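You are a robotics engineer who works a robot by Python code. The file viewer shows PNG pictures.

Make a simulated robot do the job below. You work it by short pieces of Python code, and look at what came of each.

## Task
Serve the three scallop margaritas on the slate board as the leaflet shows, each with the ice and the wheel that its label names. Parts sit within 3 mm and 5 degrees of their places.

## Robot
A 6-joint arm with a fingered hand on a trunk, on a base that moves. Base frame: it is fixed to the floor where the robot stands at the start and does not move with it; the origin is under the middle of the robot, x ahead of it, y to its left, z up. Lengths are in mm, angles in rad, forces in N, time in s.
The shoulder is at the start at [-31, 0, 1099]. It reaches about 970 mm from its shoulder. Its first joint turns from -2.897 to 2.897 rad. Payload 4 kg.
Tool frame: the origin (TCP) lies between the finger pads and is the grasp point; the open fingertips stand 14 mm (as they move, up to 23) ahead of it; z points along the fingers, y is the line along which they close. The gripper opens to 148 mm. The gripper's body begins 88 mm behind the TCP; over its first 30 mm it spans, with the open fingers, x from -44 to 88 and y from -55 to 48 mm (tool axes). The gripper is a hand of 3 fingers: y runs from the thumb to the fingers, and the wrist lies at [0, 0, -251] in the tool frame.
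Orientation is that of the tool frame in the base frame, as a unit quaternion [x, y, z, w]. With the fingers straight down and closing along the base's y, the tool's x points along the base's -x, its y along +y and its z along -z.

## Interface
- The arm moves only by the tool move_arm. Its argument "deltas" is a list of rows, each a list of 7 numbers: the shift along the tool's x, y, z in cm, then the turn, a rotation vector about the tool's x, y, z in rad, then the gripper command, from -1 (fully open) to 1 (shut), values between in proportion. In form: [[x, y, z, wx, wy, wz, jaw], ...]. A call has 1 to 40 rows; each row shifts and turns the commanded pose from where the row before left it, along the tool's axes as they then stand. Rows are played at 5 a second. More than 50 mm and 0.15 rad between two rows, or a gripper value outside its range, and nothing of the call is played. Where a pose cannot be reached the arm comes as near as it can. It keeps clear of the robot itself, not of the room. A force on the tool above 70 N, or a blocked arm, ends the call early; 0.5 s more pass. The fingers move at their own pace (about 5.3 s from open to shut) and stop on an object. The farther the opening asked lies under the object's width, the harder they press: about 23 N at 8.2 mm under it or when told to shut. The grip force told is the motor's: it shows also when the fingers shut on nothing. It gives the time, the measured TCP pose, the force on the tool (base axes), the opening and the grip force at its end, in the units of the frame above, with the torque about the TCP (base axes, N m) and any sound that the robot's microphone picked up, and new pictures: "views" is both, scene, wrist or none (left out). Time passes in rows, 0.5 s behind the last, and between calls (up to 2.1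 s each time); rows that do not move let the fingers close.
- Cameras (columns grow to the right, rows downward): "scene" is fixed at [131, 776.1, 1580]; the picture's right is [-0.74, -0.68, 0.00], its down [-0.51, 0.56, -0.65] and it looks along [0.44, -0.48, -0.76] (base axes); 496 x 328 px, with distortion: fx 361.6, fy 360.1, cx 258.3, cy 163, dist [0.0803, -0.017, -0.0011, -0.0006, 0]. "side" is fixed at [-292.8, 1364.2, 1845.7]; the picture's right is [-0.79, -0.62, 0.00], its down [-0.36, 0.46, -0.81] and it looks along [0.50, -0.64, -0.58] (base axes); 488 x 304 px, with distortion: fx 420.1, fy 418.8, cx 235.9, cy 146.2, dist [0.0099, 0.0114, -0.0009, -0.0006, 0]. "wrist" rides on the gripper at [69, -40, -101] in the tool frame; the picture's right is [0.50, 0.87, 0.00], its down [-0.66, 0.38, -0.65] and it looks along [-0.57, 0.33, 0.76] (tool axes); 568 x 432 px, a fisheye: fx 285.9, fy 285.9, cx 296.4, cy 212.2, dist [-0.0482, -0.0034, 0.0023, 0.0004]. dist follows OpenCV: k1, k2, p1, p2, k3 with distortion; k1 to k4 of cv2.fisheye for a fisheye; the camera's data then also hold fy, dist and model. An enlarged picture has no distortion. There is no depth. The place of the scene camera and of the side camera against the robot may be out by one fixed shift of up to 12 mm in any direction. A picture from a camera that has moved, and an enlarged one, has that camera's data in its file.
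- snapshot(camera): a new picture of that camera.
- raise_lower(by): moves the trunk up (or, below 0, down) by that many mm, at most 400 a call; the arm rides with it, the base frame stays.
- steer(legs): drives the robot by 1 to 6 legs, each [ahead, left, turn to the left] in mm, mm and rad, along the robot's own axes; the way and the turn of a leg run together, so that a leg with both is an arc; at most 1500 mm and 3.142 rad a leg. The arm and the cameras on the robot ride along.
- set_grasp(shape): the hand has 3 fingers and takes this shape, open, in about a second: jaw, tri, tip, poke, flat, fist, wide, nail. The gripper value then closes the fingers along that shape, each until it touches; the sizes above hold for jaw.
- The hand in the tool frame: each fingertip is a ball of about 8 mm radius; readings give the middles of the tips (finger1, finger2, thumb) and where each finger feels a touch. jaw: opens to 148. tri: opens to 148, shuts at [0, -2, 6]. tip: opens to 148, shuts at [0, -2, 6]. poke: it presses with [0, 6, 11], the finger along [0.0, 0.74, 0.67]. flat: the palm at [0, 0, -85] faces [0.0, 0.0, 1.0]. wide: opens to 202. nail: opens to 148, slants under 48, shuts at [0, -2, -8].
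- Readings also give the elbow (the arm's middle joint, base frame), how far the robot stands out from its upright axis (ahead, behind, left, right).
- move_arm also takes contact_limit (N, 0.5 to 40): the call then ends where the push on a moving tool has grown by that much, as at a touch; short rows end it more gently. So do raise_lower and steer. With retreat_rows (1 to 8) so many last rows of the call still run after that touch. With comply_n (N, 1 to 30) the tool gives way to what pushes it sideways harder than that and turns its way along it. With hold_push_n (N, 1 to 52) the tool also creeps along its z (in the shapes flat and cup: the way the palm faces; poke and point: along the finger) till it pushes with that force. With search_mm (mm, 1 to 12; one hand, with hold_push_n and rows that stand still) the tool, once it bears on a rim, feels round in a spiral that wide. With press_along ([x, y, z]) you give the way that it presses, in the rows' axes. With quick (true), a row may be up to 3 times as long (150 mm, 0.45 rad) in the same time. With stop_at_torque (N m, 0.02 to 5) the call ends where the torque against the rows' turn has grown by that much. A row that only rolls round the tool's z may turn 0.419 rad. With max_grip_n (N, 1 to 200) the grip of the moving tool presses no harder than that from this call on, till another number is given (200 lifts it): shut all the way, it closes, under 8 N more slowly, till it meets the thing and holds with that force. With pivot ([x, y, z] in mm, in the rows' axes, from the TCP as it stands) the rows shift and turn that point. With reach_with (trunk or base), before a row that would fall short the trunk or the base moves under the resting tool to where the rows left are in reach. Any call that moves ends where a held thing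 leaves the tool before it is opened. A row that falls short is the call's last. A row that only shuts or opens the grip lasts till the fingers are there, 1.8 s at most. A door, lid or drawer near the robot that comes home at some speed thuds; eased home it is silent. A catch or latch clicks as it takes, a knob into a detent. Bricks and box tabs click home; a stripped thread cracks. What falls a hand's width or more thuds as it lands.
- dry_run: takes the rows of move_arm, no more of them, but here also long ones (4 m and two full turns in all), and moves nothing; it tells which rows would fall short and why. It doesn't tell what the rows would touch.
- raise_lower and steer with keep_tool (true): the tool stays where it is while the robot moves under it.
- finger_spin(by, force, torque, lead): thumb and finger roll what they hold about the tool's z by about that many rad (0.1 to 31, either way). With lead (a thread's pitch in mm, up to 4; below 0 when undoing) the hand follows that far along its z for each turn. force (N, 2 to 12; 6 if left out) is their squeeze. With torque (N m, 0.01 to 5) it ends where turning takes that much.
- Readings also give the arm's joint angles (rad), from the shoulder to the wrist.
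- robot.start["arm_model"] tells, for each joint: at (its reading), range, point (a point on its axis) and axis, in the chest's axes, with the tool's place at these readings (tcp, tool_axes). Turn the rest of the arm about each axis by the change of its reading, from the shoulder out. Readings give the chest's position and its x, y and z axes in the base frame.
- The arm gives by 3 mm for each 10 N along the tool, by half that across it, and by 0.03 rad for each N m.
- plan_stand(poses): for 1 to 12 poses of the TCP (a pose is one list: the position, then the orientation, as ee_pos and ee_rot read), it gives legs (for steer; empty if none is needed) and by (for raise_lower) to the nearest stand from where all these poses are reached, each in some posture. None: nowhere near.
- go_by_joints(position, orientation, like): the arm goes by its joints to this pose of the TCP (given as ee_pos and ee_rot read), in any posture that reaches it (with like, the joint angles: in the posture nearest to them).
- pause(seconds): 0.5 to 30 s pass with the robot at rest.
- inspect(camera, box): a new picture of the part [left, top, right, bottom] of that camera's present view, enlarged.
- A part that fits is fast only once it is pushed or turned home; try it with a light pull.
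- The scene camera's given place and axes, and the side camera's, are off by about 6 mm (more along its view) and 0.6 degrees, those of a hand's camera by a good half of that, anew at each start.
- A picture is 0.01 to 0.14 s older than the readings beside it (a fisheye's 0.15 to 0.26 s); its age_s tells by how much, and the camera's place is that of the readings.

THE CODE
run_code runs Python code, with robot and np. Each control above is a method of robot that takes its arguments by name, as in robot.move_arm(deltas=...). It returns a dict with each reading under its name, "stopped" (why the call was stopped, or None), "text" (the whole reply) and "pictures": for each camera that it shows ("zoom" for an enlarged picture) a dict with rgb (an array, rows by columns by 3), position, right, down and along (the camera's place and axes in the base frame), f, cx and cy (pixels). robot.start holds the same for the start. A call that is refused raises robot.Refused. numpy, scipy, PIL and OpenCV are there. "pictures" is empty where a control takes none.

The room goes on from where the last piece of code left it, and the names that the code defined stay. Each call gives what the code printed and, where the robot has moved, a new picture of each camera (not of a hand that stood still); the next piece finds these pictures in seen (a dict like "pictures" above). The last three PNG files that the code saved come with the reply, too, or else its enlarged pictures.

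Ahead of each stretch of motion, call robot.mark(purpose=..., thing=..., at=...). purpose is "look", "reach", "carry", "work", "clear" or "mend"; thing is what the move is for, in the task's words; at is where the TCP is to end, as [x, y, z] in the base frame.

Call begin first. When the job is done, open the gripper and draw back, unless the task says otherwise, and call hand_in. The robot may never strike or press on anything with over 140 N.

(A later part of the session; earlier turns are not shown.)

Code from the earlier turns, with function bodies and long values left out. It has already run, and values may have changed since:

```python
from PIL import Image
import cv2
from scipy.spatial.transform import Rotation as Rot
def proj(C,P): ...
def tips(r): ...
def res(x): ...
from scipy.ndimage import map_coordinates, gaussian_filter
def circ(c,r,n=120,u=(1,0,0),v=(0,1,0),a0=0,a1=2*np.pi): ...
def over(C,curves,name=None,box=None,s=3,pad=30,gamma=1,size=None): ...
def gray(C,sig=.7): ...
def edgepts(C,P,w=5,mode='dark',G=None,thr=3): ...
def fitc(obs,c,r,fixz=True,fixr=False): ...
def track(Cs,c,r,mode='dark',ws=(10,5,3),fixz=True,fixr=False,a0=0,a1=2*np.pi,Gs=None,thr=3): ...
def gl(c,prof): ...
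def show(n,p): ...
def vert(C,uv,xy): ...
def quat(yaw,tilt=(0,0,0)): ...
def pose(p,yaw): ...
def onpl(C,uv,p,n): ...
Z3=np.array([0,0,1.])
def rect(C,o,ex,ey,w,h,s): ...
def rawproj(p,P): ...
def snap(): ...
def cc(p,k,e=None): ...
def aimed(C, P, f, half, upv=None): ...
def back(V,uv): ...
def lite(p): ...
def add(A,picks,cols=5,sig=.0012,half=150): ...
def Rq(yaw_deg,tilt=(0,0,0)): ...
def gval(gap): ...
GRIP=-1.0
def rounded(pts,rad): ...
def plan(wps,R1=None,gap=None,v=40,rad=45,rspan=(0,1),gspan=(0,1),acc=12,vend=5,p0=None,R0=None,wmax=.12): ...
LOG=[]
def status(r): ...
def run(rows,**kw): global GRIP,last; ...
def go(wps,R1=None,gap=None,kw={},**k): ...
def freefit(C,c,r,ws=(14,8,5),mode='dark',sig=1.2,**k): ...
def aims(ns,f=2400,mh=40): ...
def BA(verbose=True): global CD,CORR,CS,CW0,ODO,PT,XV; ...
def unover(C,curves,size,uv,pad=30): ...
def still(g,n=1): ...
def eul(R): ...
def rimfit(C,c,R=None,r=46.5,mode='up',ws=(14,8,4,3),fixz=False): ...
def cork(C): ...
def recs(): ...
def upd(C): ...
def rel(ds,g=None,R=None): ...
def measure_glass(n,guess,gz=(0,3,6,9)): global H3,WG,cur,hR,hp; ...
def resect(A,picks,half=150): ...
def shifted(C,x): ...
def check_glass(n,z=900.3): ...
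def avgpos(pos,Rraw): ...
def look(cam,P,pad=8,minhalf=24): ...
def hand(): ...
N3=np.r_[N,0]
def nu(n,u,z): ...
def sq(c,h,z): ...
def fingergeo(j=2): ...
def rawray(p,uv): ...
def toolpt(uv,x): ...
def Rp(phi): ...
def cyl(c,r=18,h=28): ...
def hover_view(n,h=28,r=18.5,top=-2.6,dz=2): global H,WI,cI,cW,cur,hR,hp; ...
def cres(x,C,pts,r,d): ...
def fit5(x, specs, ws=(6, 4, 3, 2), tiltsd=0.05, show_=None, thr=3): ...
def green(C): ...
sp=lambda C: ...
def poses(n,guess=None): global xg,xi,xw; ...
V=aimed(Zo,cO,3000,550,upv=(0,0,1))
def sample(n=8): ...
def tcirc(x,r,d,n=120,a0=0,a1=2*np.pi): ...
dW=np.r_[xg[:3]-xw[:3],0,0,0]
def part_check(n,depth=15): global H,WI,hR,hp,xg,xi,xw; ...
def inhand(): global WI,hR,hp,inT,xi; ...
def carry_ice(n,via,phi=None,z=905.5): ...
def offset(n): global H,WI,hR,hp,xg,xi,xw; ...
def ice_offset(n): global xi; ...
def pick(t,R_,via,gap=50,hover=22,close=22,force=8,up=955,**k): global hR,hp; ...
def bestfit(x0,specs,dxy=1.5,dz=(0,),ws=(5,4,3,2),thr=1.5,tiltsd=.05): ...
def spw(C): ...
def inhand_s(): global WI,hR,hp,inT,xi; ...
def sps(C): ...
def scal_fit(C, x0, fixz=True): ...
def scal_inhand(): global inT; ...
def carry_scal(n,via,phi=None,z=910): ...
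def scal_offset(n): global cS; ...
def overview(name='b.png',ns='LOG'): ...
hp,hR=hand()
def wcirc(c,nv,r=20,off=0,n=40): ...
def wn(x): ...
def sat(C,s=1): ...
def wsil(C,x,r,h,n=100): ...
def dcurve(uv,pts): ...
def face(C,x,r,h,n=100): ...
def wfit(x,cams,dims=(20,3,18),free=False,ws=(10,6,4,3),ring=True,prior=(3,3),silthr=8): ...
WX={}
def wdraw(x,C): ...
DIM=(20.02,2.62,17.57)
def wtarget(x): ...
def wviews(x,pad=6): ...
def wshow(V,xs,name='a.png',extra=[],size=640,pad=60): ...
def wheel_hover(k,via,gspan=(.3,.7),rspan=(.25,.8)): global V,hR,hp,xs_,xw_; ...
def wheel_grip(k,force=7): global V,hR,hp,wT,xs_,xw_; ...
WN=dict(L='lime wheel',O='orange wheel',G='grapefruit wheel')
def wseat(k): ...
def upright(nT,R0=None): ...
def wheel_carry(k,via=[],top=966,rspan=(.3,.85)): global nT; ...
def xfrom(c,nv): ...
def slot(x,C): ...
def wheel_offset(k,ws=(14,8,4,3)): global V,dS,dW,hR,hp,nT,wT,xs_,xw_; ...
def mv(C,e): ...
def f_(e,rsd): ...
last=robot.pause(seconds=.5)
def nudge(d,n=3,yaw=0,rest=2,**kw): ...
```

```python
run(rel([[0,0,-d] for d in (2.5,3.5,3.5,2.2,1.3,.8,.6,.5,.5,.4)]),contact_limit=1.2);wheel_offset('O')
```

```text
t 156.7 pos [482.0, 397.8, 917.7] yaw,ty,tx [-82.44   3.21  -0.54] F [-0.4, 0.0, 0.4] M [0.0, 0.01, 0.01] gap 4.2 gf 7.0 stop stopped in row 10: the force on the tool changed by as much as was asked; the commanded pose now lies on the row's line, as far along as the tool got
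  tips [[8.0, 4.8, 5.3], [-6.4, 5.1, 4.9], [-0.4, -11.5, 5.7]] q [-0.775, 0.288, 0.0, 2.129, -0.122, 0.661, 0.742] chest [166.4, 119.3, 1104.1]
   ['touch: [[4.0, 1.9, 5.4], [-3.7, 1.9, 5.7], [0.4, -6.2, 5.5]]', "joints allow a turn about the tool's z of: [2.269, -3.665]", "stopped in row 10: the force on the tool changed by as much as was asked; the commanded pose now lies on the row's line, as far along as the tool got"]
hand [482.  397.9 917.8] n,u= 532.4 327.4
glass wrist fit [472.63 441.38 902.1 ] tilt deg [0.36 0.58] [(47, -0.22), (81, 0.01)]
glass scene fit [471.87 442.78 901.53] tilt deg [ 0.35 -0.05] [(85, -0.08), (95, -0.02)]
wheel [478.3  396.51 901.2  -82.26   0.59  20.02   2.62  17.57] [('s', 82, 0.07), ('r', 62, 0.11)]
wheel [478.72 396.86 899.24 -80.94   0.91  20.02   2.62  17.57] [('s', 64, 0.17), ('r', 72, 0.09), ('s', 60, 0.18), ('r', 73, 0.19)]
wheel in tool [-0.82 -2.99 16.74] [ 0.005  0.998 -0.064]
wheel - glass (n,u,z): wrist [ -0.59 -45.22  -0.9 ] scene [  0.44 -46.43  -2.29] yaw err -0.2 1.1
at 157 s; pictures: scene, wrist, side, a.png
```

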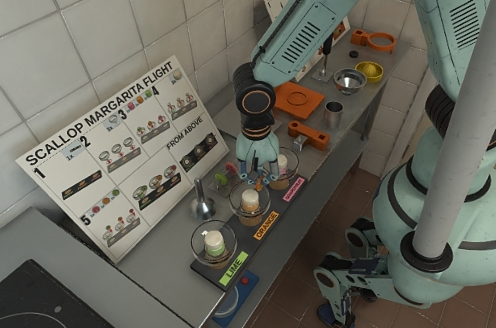

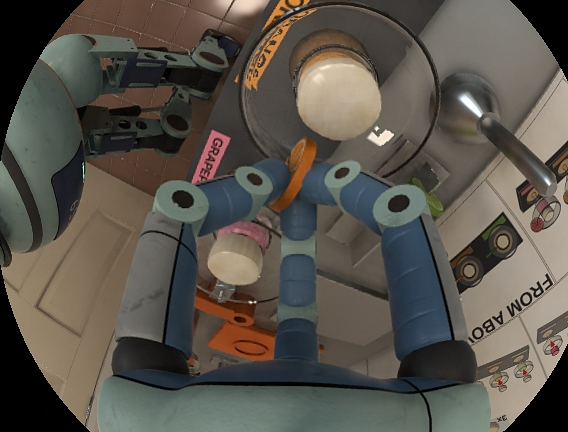

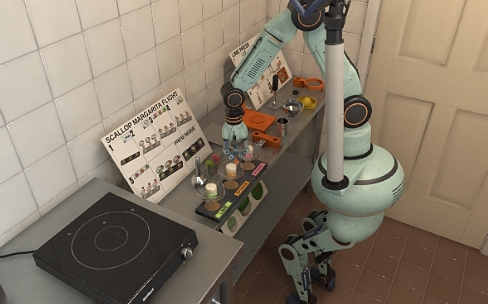

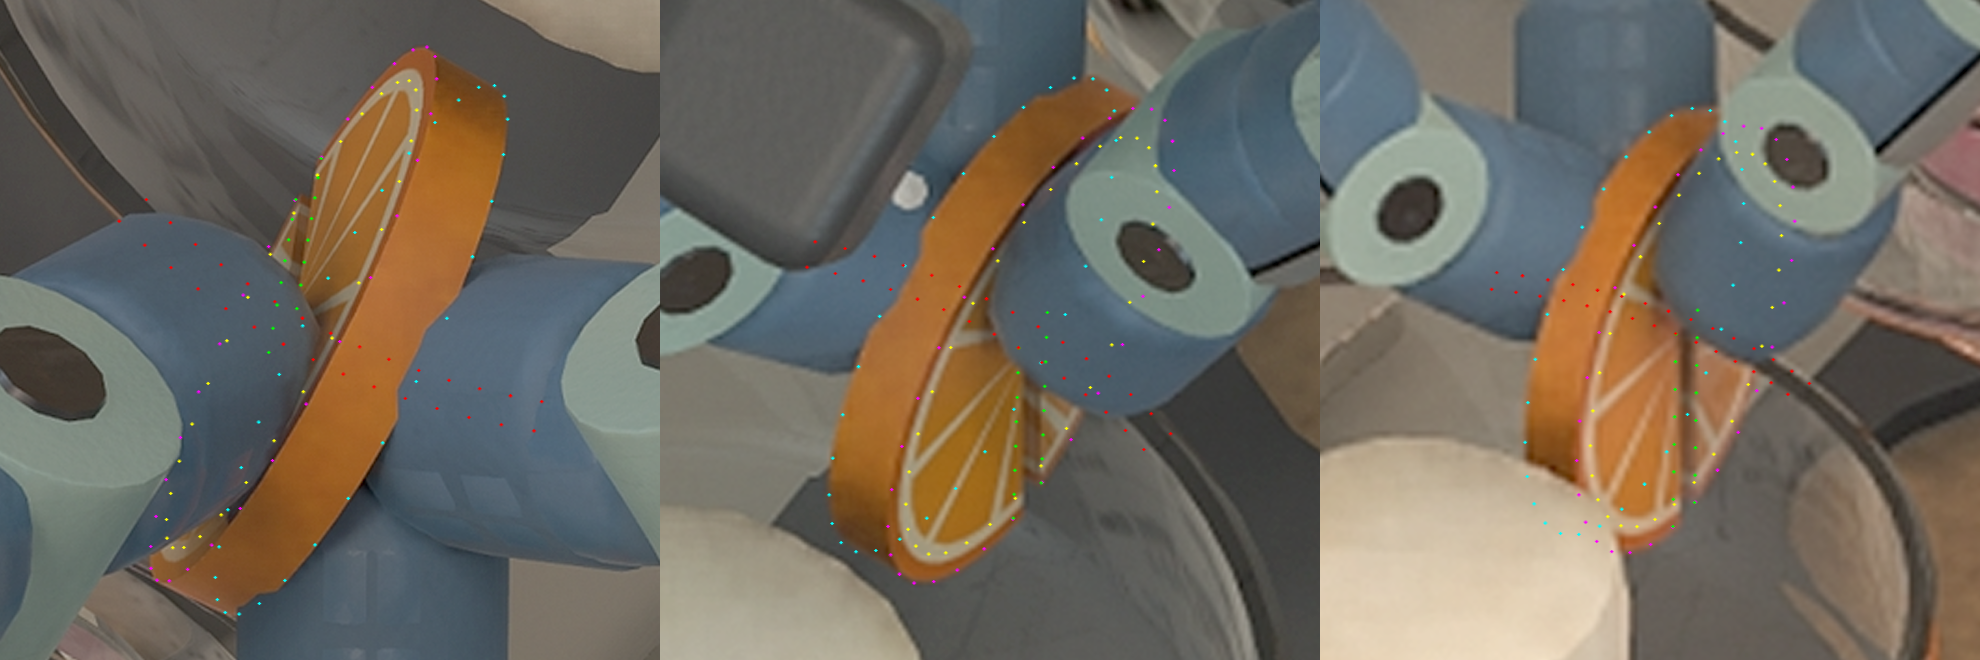

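```python
robot.mark(purpose='clear',thing='orange wheel',at=[float(a) for a in hp])
run(still(gval(30),1));wheel_offset('O')
```

```text
t 157.8 pos [481.9, 397.8, 917.5] yaw,ty,tx [-82.44   3.21  -0.54] F [0.6, 0.3, -0.3] M [-0.01, 0.02, 0.0] gap 30.1 gf 0.0 stop None
  tips [[19.3, 12.4, 5.3], [-20.3, 12.2, 6.4], [-0.2, -23.4, 5.9]] q [-0.775, 0.288, 0.0, 2.129, -0.124, 0.661, 0.742] chest [166.4, 119.3, 1104.1]
   ['mean force: [0.1, 0.21, 0.72]', "joints allow a turn about the tool's z of: [2.269, -3.665]"]
hand [482.  397.9 917.6] n,u= 532.4 327.4
glass wrist fit [472.6  441.45 902.17] tilt deg [-0.01  0.3 ] [(45, -0.03), (83, 0.01)]
glass scene fit [471.86 442.8  901.58] tilt deg [0.2  0.02] [(86, -0.08), (91, -0.02)]
wheel [477.88 396.94 902.12 -82.09   0.56  20.02   2.62  17.57] [('s', 100, 0.1), ('r', 96, 0.11)]
wheel [478.28 396.74 899.64 -82.17   0.38  20.02   2.62  17.57] [('s', 91, 0.09), ('r', 96, 0.12), ('s', 79, 0.16), ('r', 89, 0.09)]
wheel in tool [-0.35 -3.36 15.64] [ 0.008  0.998 -0.063]
wheel - glass (n,u,z): wrist [ -0.92 -44.82  -0.05] scene [ -0.01 -46.5   -1.94] yaw err -0.0 -0.1
at 158 s; pictures: scene, wrist, side, a.png
```

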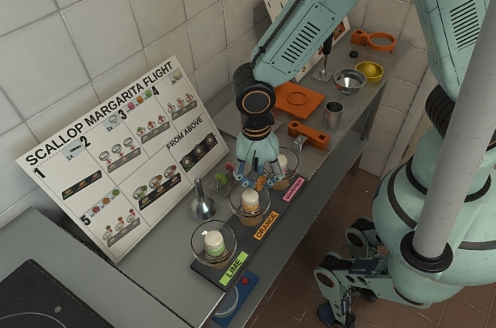

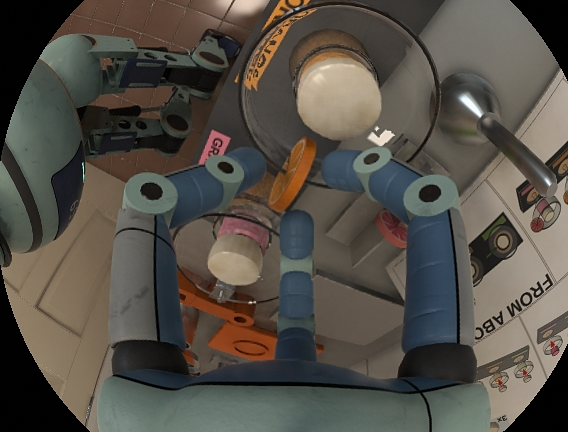

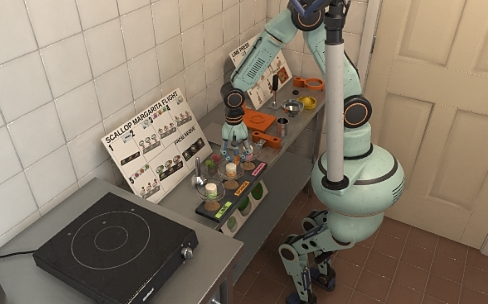

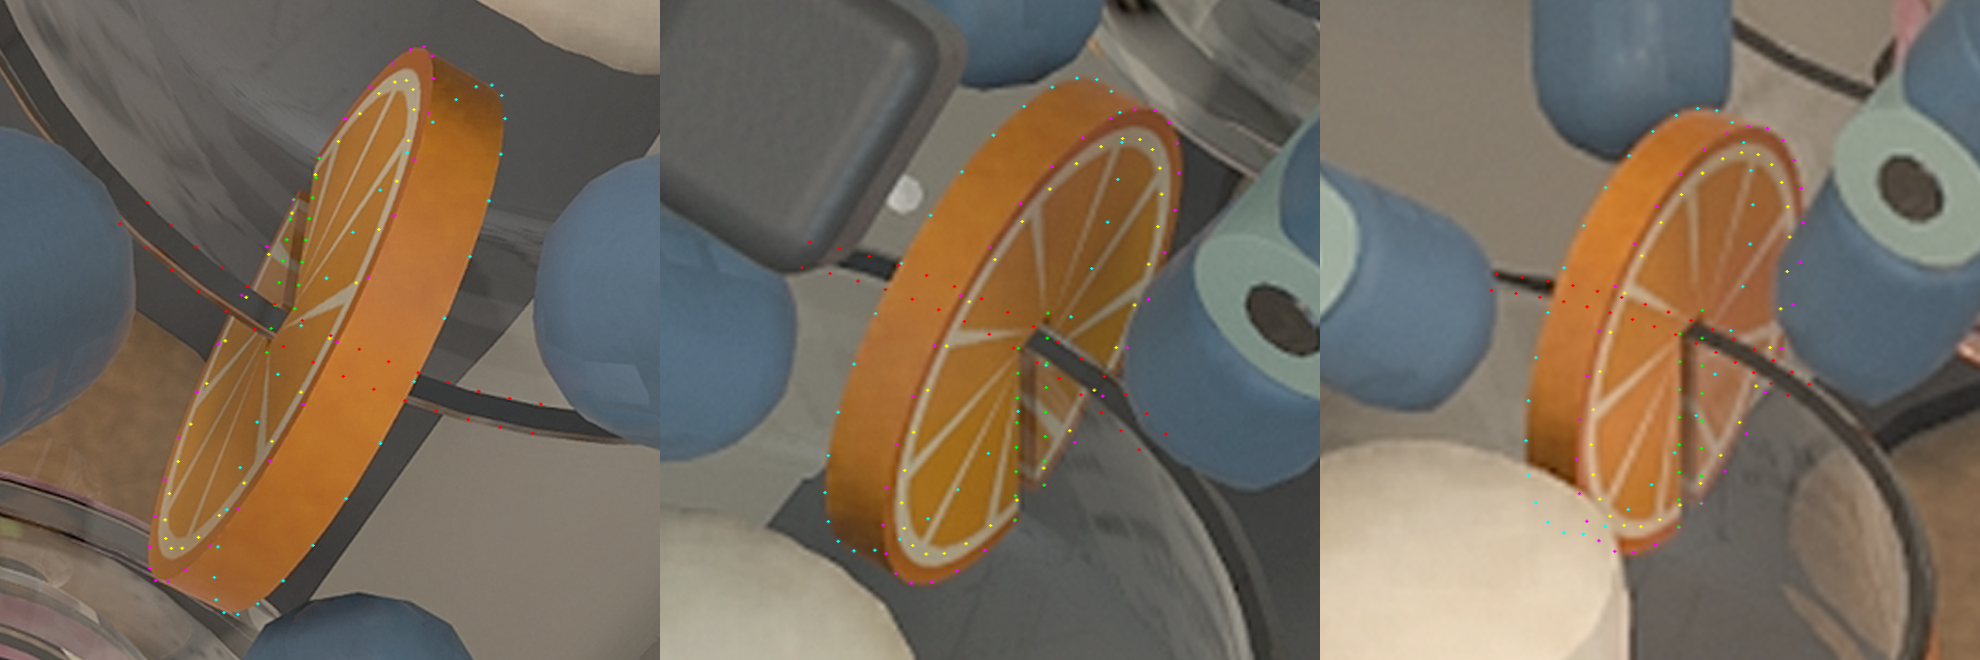

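```python
WP={'O':xs_.copy()}
def wheel_hover(k,via,gspan=(.3,.7),rspan=(.14,.85)):
    global hp,hR,V,xw_,xs_
    t=wtarget(WX[k]);robot.mark(purpose='reach',thing=WN[k],at=[float(a) for a in t])
    rows,_=plan(via+[t+[0,0,90],t+[0,0,21]],Rq(7.2),gap=None,rad=[25]*len(via)+[45],rspan=rspan,gspan=gspan,v=35,acc=7,vend=3,p0=hp,R0=hR,wmax=.135)
    run(rows+still(GRIP,1));snap();hp,hR=hand();print('err',(hp-t).round(1),eul(hR))
    V=wviews(WX[k]);xw_=wfit(WX[k],[V['wrist']],DIM,ws=(12,8,4,3),prior=(.3,.3));wshow(V,[xw_,WX[k],WX[k]]);print('wheel in tool',hR.inv().apply(xw_[:3]-hp).round(2),hR.inv().apply(WX[k][:3]-hp).round(2))
for k in 'GL':
    Vv=wviews(WX[k]);wfit(WX[k],[Vv['scene'],Vv['side']],DIM,ws=(6,4,3))
WX['G'][:3]=[600.0,379.15,840.15]
wheel_hover('G',[[hp[0],hp[1],966]])
```

```text
wheel [600.49 378.54 839.28   7.13   0.07  20.02   2.62  17.57] [('s', 51, 0.1), ('r', 58, 0.04), ('s', 85, 0.09), ('r', 87, 0.01)]
wheel [595.31 420.22 839.04   7.14   0.11  20.02   2.62  17.57] [('s', 89, 0.04), ('r', 88, 0.1), ('s', 85, 0.1), ('r', 88, 0.1)]
t 161.6 pos [598.8, 383.0, 879.1] yaw,ty,tx [ 7.34 -0.11  0.01] F [0.0, -0.2, 0.0] M [-0.05, 0.0, 0.03] gap 30.1 gf 0.1 stop None
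  tips [[20.3, 11.6, 7.0], [-20.3, 12.2, 6.4], [-0.2, -23.4, 5.9]] q [-0.586, 0.48, 0.0, 1.894, -0.145, 0.642, -1.0] chest [166.5, 119.4, 1104.2]
   ["joints allow a turn about the tool's z of: [4.014, -1.92]"]
err [ 0.3  0.5 20.4] [ 7.39 -0.13  0.03]
wheel [600.33 378.97 838.5    6.93  -0.43  20.02   2.62  17.57] [('s', 73, 0.05), ('r', 56, 0.07)]
wheel in tool [ 0.14 -3.74 40.64] [ 0.44 -3.52 38.99]
at 162 s; pictures: scene, wrist, side, a.png
```

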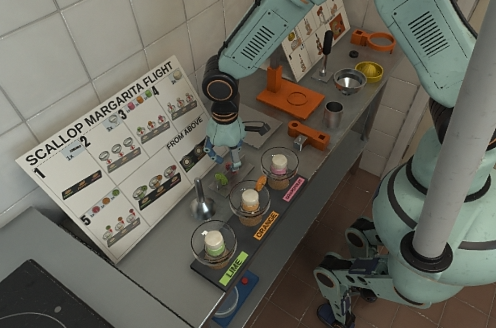

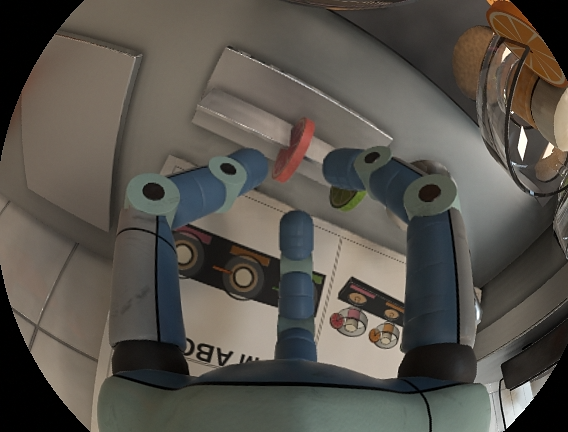

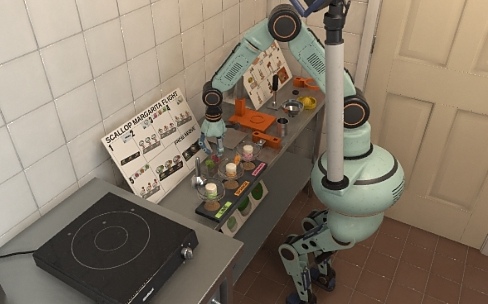

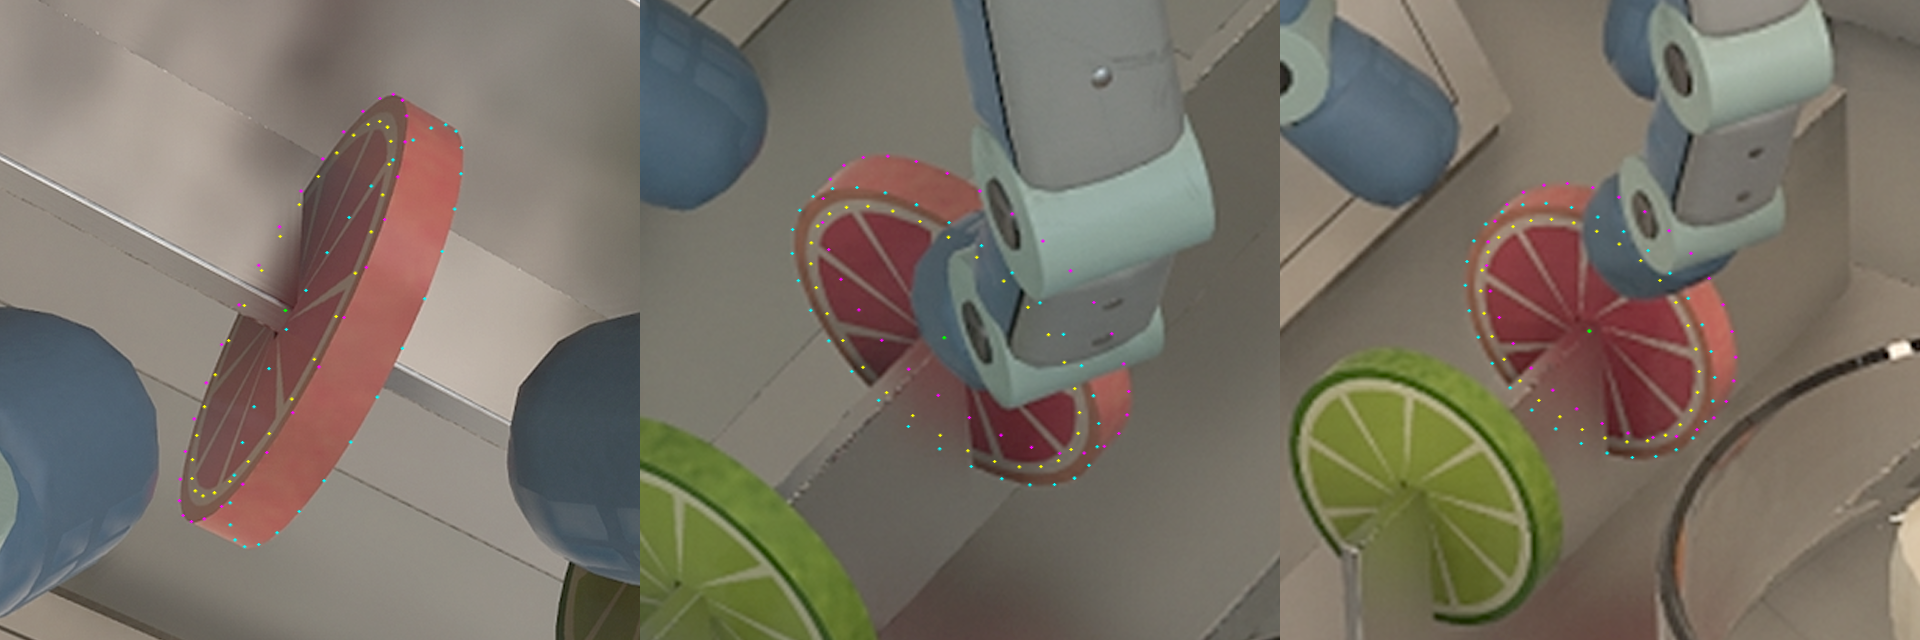

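```python
def wheel_grip(k,force=7):
    global hp,hR,V,xw_,xs_,wT
    w=np.array([.4,.5,.1]);a=(hR.inv().apply(xw_[:3]-hp)+[.9,.6,1.3])*w+hR.inv().apply(WX[k][:3]-hp)*(1-w);d=hR.apply(a-[0.2,-3,18.3]);print('go',d.round(2))
    rows,_=plan([hp+[d[0],d[1],d[2]*.4],hp+d],None,v=10,acc=7,vend=3,rad=4,p0=hp,R0=hR)
    run(rows+still(gval(0),1),max_grip_n=force);snap();hp,hR=hand();show('hand',hp)
    V=wviews(WX[k]);xw_=wfit(WX[k],[V['wrist']],DIM,ws=(12,8,4,3),prior=(3,3));xs_=wfit(WX[k],[V['scene'],V['side']],DIM,ws=(12,8,4,3),prior=(3,3))
    wshow(V,[xw_,xs_,xs_]);wT=hR.inv().apply(xw_[:3]-hp);print('wheel in tool',wT.round(2),hR.inv().apply(wn(xw_)).round(3))
wheel_grip('G')
```

```text
go [ -0.38  -0.38 -20.98]
t 164.3 pos [598.8, 380.9, 858.3] yaw,ty,tx [ 7.34 -0.23  0.01] F [0.2, -0.3, 0.2] M [0.0, -0.01, -0.02] gap 5.7 gf 7.1 stop None
  tips [[6.1, 4.9, 4.6], [-6.6, 3.9, 4.3], [0.6, -12.0, 5.5]] q [-0.583, 0.517, 0.0, 1.904, -0.155, 0.593, -0.991] chest [166.4, 119.3, 1104.1]
   ['touch: [[3.0, 1.0, 5.1], -, [0.5, -7.7, 5.8]]', "joints allow a turn about the tool's z of: [4.014, -1.92]"]
hand [598.6 380.7 858.2] n,u= 645.5 294.2
wheel [600.81 376.47 841.96   5.46   1.94  20.02   2.62  17.57] [('s', 69, 0.07), ('r', 30, 0.13)]
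wheel [600.87 376.96 840.26   6.1    2.    20.02   2.62  17.57] [('s', 42, 0.09), ('r', 32, 0.15), ('s', 51, 0.14), ('r', 39, 0.07)]
wheel in tool [-1.59 -4.43 16.25] [-0.032  0.999 -0.034]
at 164 s; pictures: scene, wrist, side, a.png
```

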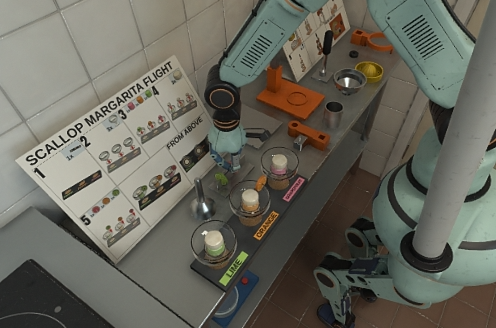

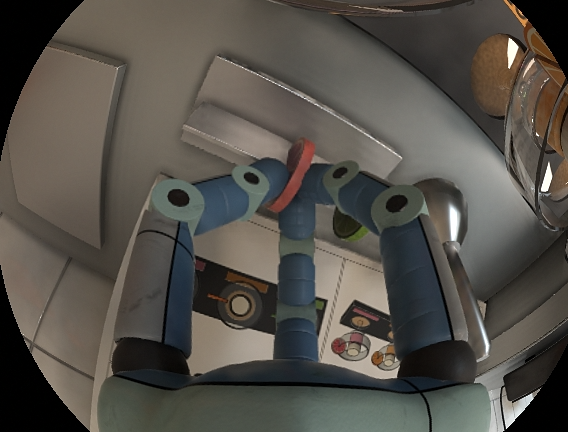

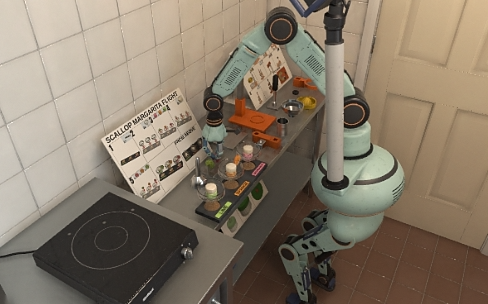

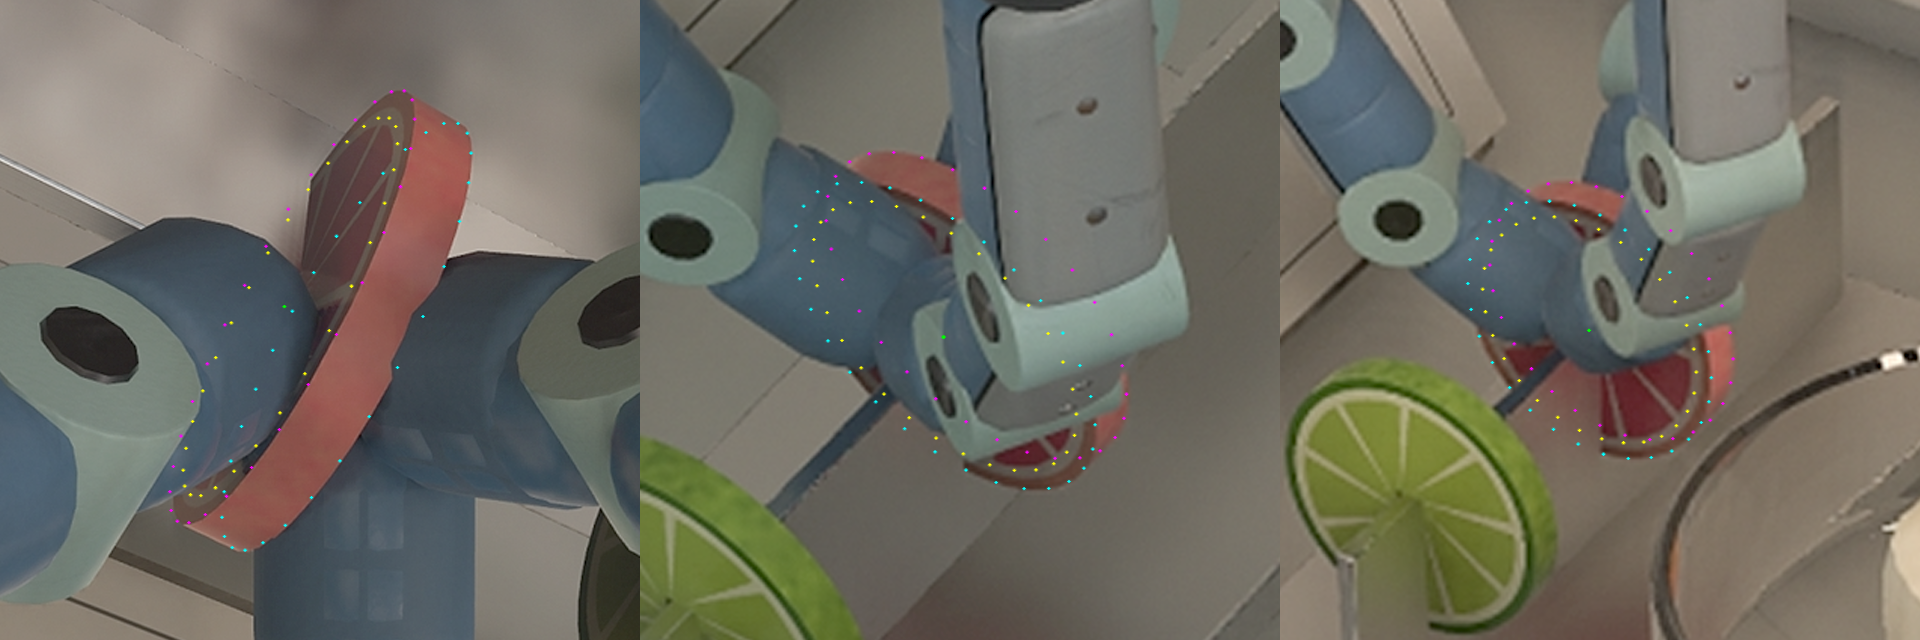

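```python
def wheel_carry(k,via=[],top=966,rspan=(.3,.85)):
    global nT
    nT=hR.inv().apply(wn(xw_)+wn(xs_));nT/=np.linalg.norm(nT);R_=upright(nT);print('R',eul(R_))
    t=wseat(k)+[-.2,-1,.7]-R_.apply(wT);robot.mark(purpose='carry',thing=WN[k],at=[float(a) for a in t])
    rows,_=plan([[hp[0],hp[1],top]]+via+[[t[0],t[1],top+2],t+[0,0,26.5]],R_,rad=[45]+[40]*len(via)+[22],rspan=rspan,v=32,acc=5,vend=3,p0=hp,R0=hR,wmax=.13)
    run(still(GRIP,1)+rows+still(GRIP,3))
def best():
    t=((dW[1]+.56*(dS[2]-dW[2]))-dS[1]);print('est n,u,z',np.round([(dW[0]+dS[0])/2+.2,(dW[1]+dS[1])/2+.15,(dW[2]+dS[2])/2],2),'ray gap',round(t,2))
wheel_carry('G');wheel_offset('G');best()
```

```text
R [-80.52   1.96  -0.3 ]
t 169.4 pos [501.4, 270.2, 943.9] yaw,ty,tx [-80.09   2.66  -0.31] F [0.1, -0.6, -0.2] M [-0.01, -0.02, -0.01] gap 5.3 gf 6.5 stop None
  tips [[7.2, 2.7, 5.2], [-5.4, 3.3, 5.3], [0.0, -13.3, 6.3]] q [-0.469, 0.091, 0.0, 2.3, -0.089, 0.658, 0.368] chest [166.4, 119.3, 1104.2]
   ['mean force: [-0.08, 0.1, -0.33]', 'touch: [[5.0, -1.7, 6.0], -, [1.2, -7.9, 6.0]]', "joints allow a turn about the tool's z of: [2.618, -3.316]"]
hand [501.8 270.1 943.2] n,u= 534.3 198.1
glass wrist fit [490.01 313.07 901.56] tilt deg [0.1  0.29] [(57, -0.01), (93, 0.01)]
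glass scene fit [489.92 314.09 901.57] tilt deg [-0.07 -0.01] [(97, -0.02), (97, -0.02)]
wheel [496.93 267.92 927.16 -74.35   1.73  20.02   2.62  17.57] [('s', 83, 0.08), ('r', 58, 0.1)]
wheel [497.4  267.67 926.03 -74.67   1.86  20.02   2.62  17.57] [('s', 72, 0.1), ('r', 60, 0.1), ('s', 61, 0.12), ('r', 53, 0.14)]
wheel in tool [-1.31 -4.47 16.27] [ 0.099  0.992 -0.075]
wheel - glass (n,u,z): wrist [  0.61 -45.67  25.6 ] scene [  0.98 -47.01  24.45] yaw err 7.7 7.4
est n,u,z [  0.99 -46.19  25.03] ray gap 0.69
at 169 s; pictures: scene, wrist, side, a.png
```

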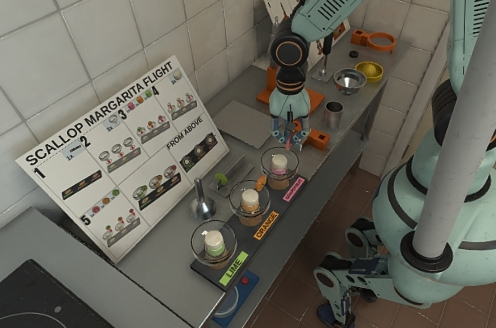

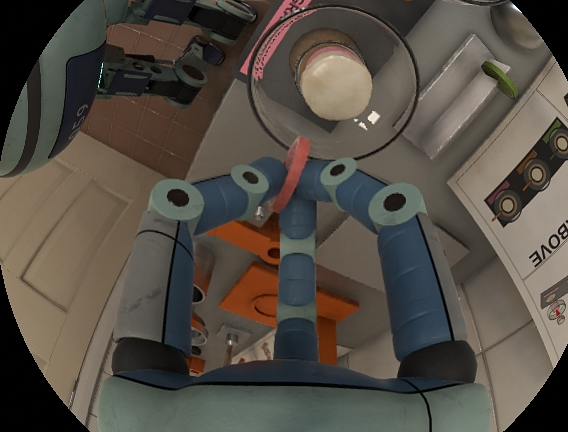

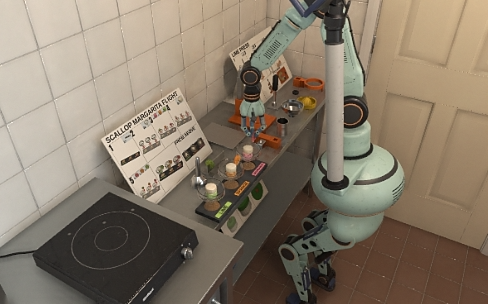

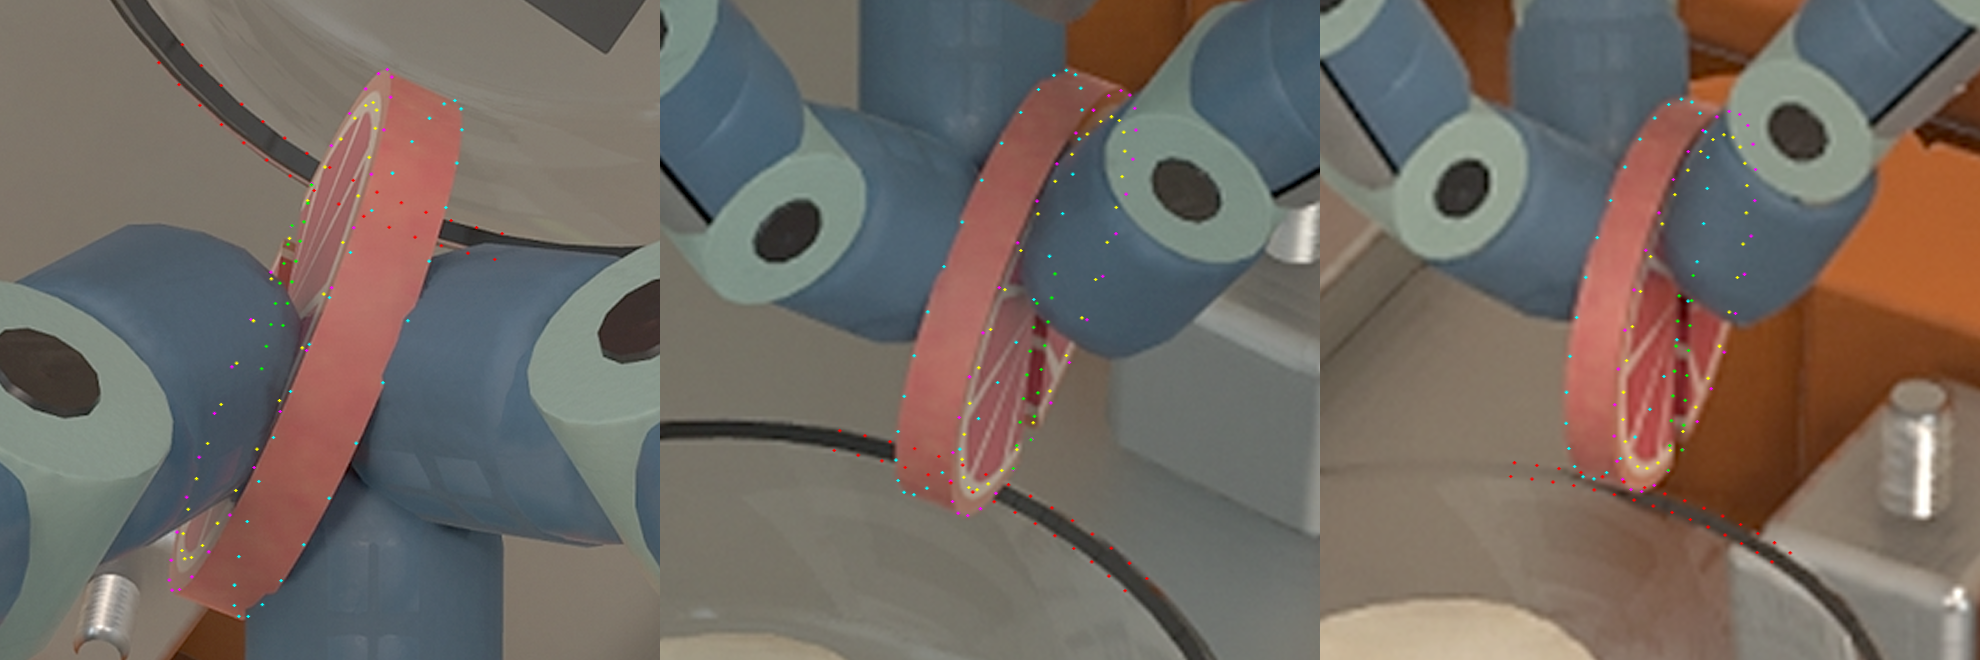

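```python
def spin(x,C,name=None):
    nv=wn(x);a=np.cross(Z3,nv);a/=np.linalg.norm(a);b=np.cross(nv,a);s=np.sign((C['position']-x[:3])@nv);c=x[:3]+s*2.6*nv
    G=C['rgb'][...,1].astype(float);th=np.radians(np.arange(0,360,.25));out=[]
    for r in (9,11,13,15):
        uv=proj(C,c+r*(np.sin(th)[:,None]*a+np.cos(th)[:,None]*b));out.append(map_coordinates(G,[uv[:,1],uv[:,0]],order=1))
    from scipy.ndimage import gaussian_filter1d as gf
    v=np.mean(out,0);v=gf(v,5,mode='wrap')-gf(v,30,mode='wrap');pk=[]
    for j in range(9):
        idx=(np.arange(-48,49)+j*160)%1440;m=v[idx].argmax();pk.append(((m-48)/4,round(v[idx][m])))
    im=rect(C,c-s*24*a+24*b,s*a,-b,48,48,12);im=(255*(im/255.)**.7).astype(np.uint8)
    for d in (-2,2):
        for z in range(0,22,4): cv2.circle(im,(int((24+d)*12),int((24+z)*12)),2,(0,255,255),-1)
    print(pk);return im
def spins():
    Cs=[V['wrist']]+[look(c,wcirc(xs_[:3],wn(xs_)),pad=3,minhalf=10) for c in ('scene','side')]
    Image.fromarray(np.hstack([spin(x,C) for x,C in zip([xw_,xs_,xs_],Cs)])).save('b.png')
spins()
print('ref orange');spin(WP['O'],look('scene',wcirc(WP['O'][:3],wn(WP['O'])),pad=3,minhalf=10));print('ref lime');spin(WX['L'],look('scene',wcirc(WX['L'][:3],wn(WX['L'])),pad=3,minhalf=10));
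```

```text
[(np.float64(2.25), 2), (np.float64(2.5), 14), (np.float64(3.0), 22), (np.float64(5.25), 18), (np.float64(5.0), 21), (np.float64(0.0), 4), (np.float64(-6.5), 0), (np.float64(12.0), 1), (np.float64(1.25), 3)]
[(np.float64(6.25), 1), (np.float64(1.5), 10), (np.float64(2.0), 22), (np.float64(4.25), 15), (np.float64(5.0), 22), (np.float64(1.75), 34), (np.float64(-12.0), 1), (np.float64(1.0), 3), (np.float64(6.75), 0)]
[(np.float64(12.0), 1), (np.float64(1.0), 11), (np.float64(0.5), 26), (np.float64(1.75), 16), (np.float64(2.25), 15), (np.float64(1.25), 29), (np.float64(5.0), 2), (np.float64(-3.25), 1), (np.float64(-1.5), 1)]
ref orange
[(np.float64(-3.25), 23), (np.float64(-1.5), 30), (np.float64(0.25), 31), (np.float64(1.75), 27), (np.float64(1.25), 28), (np.float64(-8.0), 19), (np.float64(-4.5), 23), (np.float64(-5.75), 20), (np.float64(-4.75), 18)]
ref lime
[(np.float64(-0.75), 13), (np.float64(-1.5), 14), (np.float64(-1.75), 12), (np.float64(-1.5), 10), (np.float64(-2.0), 6), (np.float64(12.0), 7), (np.float64(-3.25), 11), (np.float64(-1.75), 12), (np.float64(-0.25), 13)]
at 169 s; pictures: b.png
```

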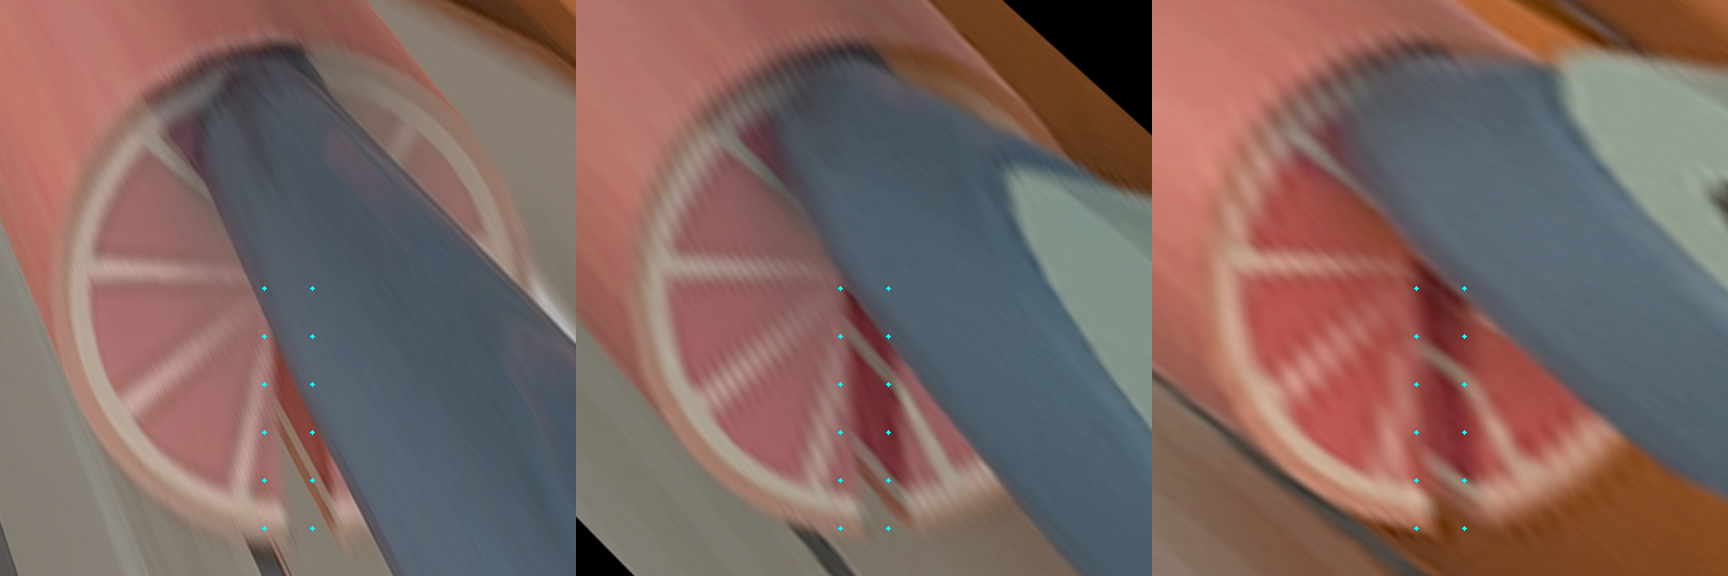

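```python
def square(d,spin_deg=0,rest=3):
    nv=wn(xw_)+wn(xs_);nv/=np.linalg.norm(nv);c=np.cross(nv,N3);Rd=Rot.from_rotvec(N3*np.radians(spin_deg))*Rot.from_rotvec(c/np.linalg.norm(c)*np.arcsin(np.linalg.norm(c)))
    arm=hR.apply(wT+[.5,.4,1.2]);p=hp+arm-Rd.apply(arm)+nu(*d);print('turn',np.degrees(Rd.as_rotvec()).round(1),'shift',(p-hp).round(2))
    rows,_=plan([p],Rd*hR,v=1.2,vend=1,p0=hp,R0=hR,wmax=.045);run(rows+still(GRIP,rest))
square([-1.3,.6,-2.3],3.7);wheel_offset('G');best();spins()
```

```text
turn [ 3.4  2.5 -7.5] shift [-0.51 -1.26 -2.48]
t 170.9 pos [501.1, 269.7, 941.7] yaw,ty,tx [-88.03   4.36   3.58] F [0.9, 0.0, 0.1] M [0.0, -0.01, 0.0] gap 5.2 gf 7.3 stop None
  tips [[7.2, 2.7, 5.2], [-5.4, 3.3, 5.3], [0.0, -13.3, 6.3]] q [-0.414, 0.094, 0.0, 2.306, 0.044, 0.644, 0.337] chest [166.4, 119.3, 1104.2]
   ['mean force: [-0.19, 0.39, 0.14]', 'touch: [[4.2, -0.6, 6.2], -, [0.5, -7.7, 5.7]]', "joints allow a turn about the tool's z of: [2.618, -3.316]"]
hand [501.5 269.6 941.2] n,u= 534.0 197.7
glass wrist fit [490.3  312.61 902.63] tilt deg [0.37 0.49] [(65, -0.03), (87, 0.0)]
glass scene fit [489.97 314.03 901.5 ] tilt deg [-0.06 -0.01] [(96, -0.01), (96, -0.02)]
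wheel [495.99 269.33 925.39 -82.3    0.93  20.02   2.62  17.57] [('s', 83, 0.08), ('r', 63, 0.09)]
wheel [496.82 268.79 922.39 -82.69   0.75  20.02   2.62  17.57] [('s', 69, 0.09), ('r', 60, 0.06), ('s', 67, 0.11), ('r', 63, 0.11)]
wheel in tool [-1.08 -4.41 16.1 ] [ 0.098  0.992 -0.082]
wheel - glass (n,u,z): wrist [ -0.35 -43.65  22.75] scene [  0.53 -45.75  20.89] yaw err -0.2 -0.6
est n,u,z [  0.29 -44.55  21.82] ray gap 1.05
[(np.float64(-4.0), 1), (np.float64(-2.0), 16), (np.float64(-1.5), 24), (np.float64(1.0), 19), (np.float64(0.75), 22), (np.float64(-3.25), 5), (np.float64(5.75), 0), (np.float64(10.25), 2), (np.float64(-2.75), 3)]
[(np.float64(-3.5), 0), (np.float64(-2.75), 12), (np.float64(-2.75), 34), (np.float64(-1.75), 30), (np.float64(-2.0), 29), (np.float64(-3.5), 37), (np.float64(-5.5), 0), (np.float64(-1.75), 4), (np.float64(-0.75), 5)]
[(np.float64(12.0), 1), (np.float64(-3.0), 11), (np.float64(-3.5), 36), (np.float64(-2.75), 27), (np.float64(-2.0), 26), (np.float64(-3.25), 36), (np.float64(7.75), 2), (np.float64(12.0), 1), (np.float64(1.25), 1)]
at 171 s; pictures: scene, wrist, side, a.png, b.png
```

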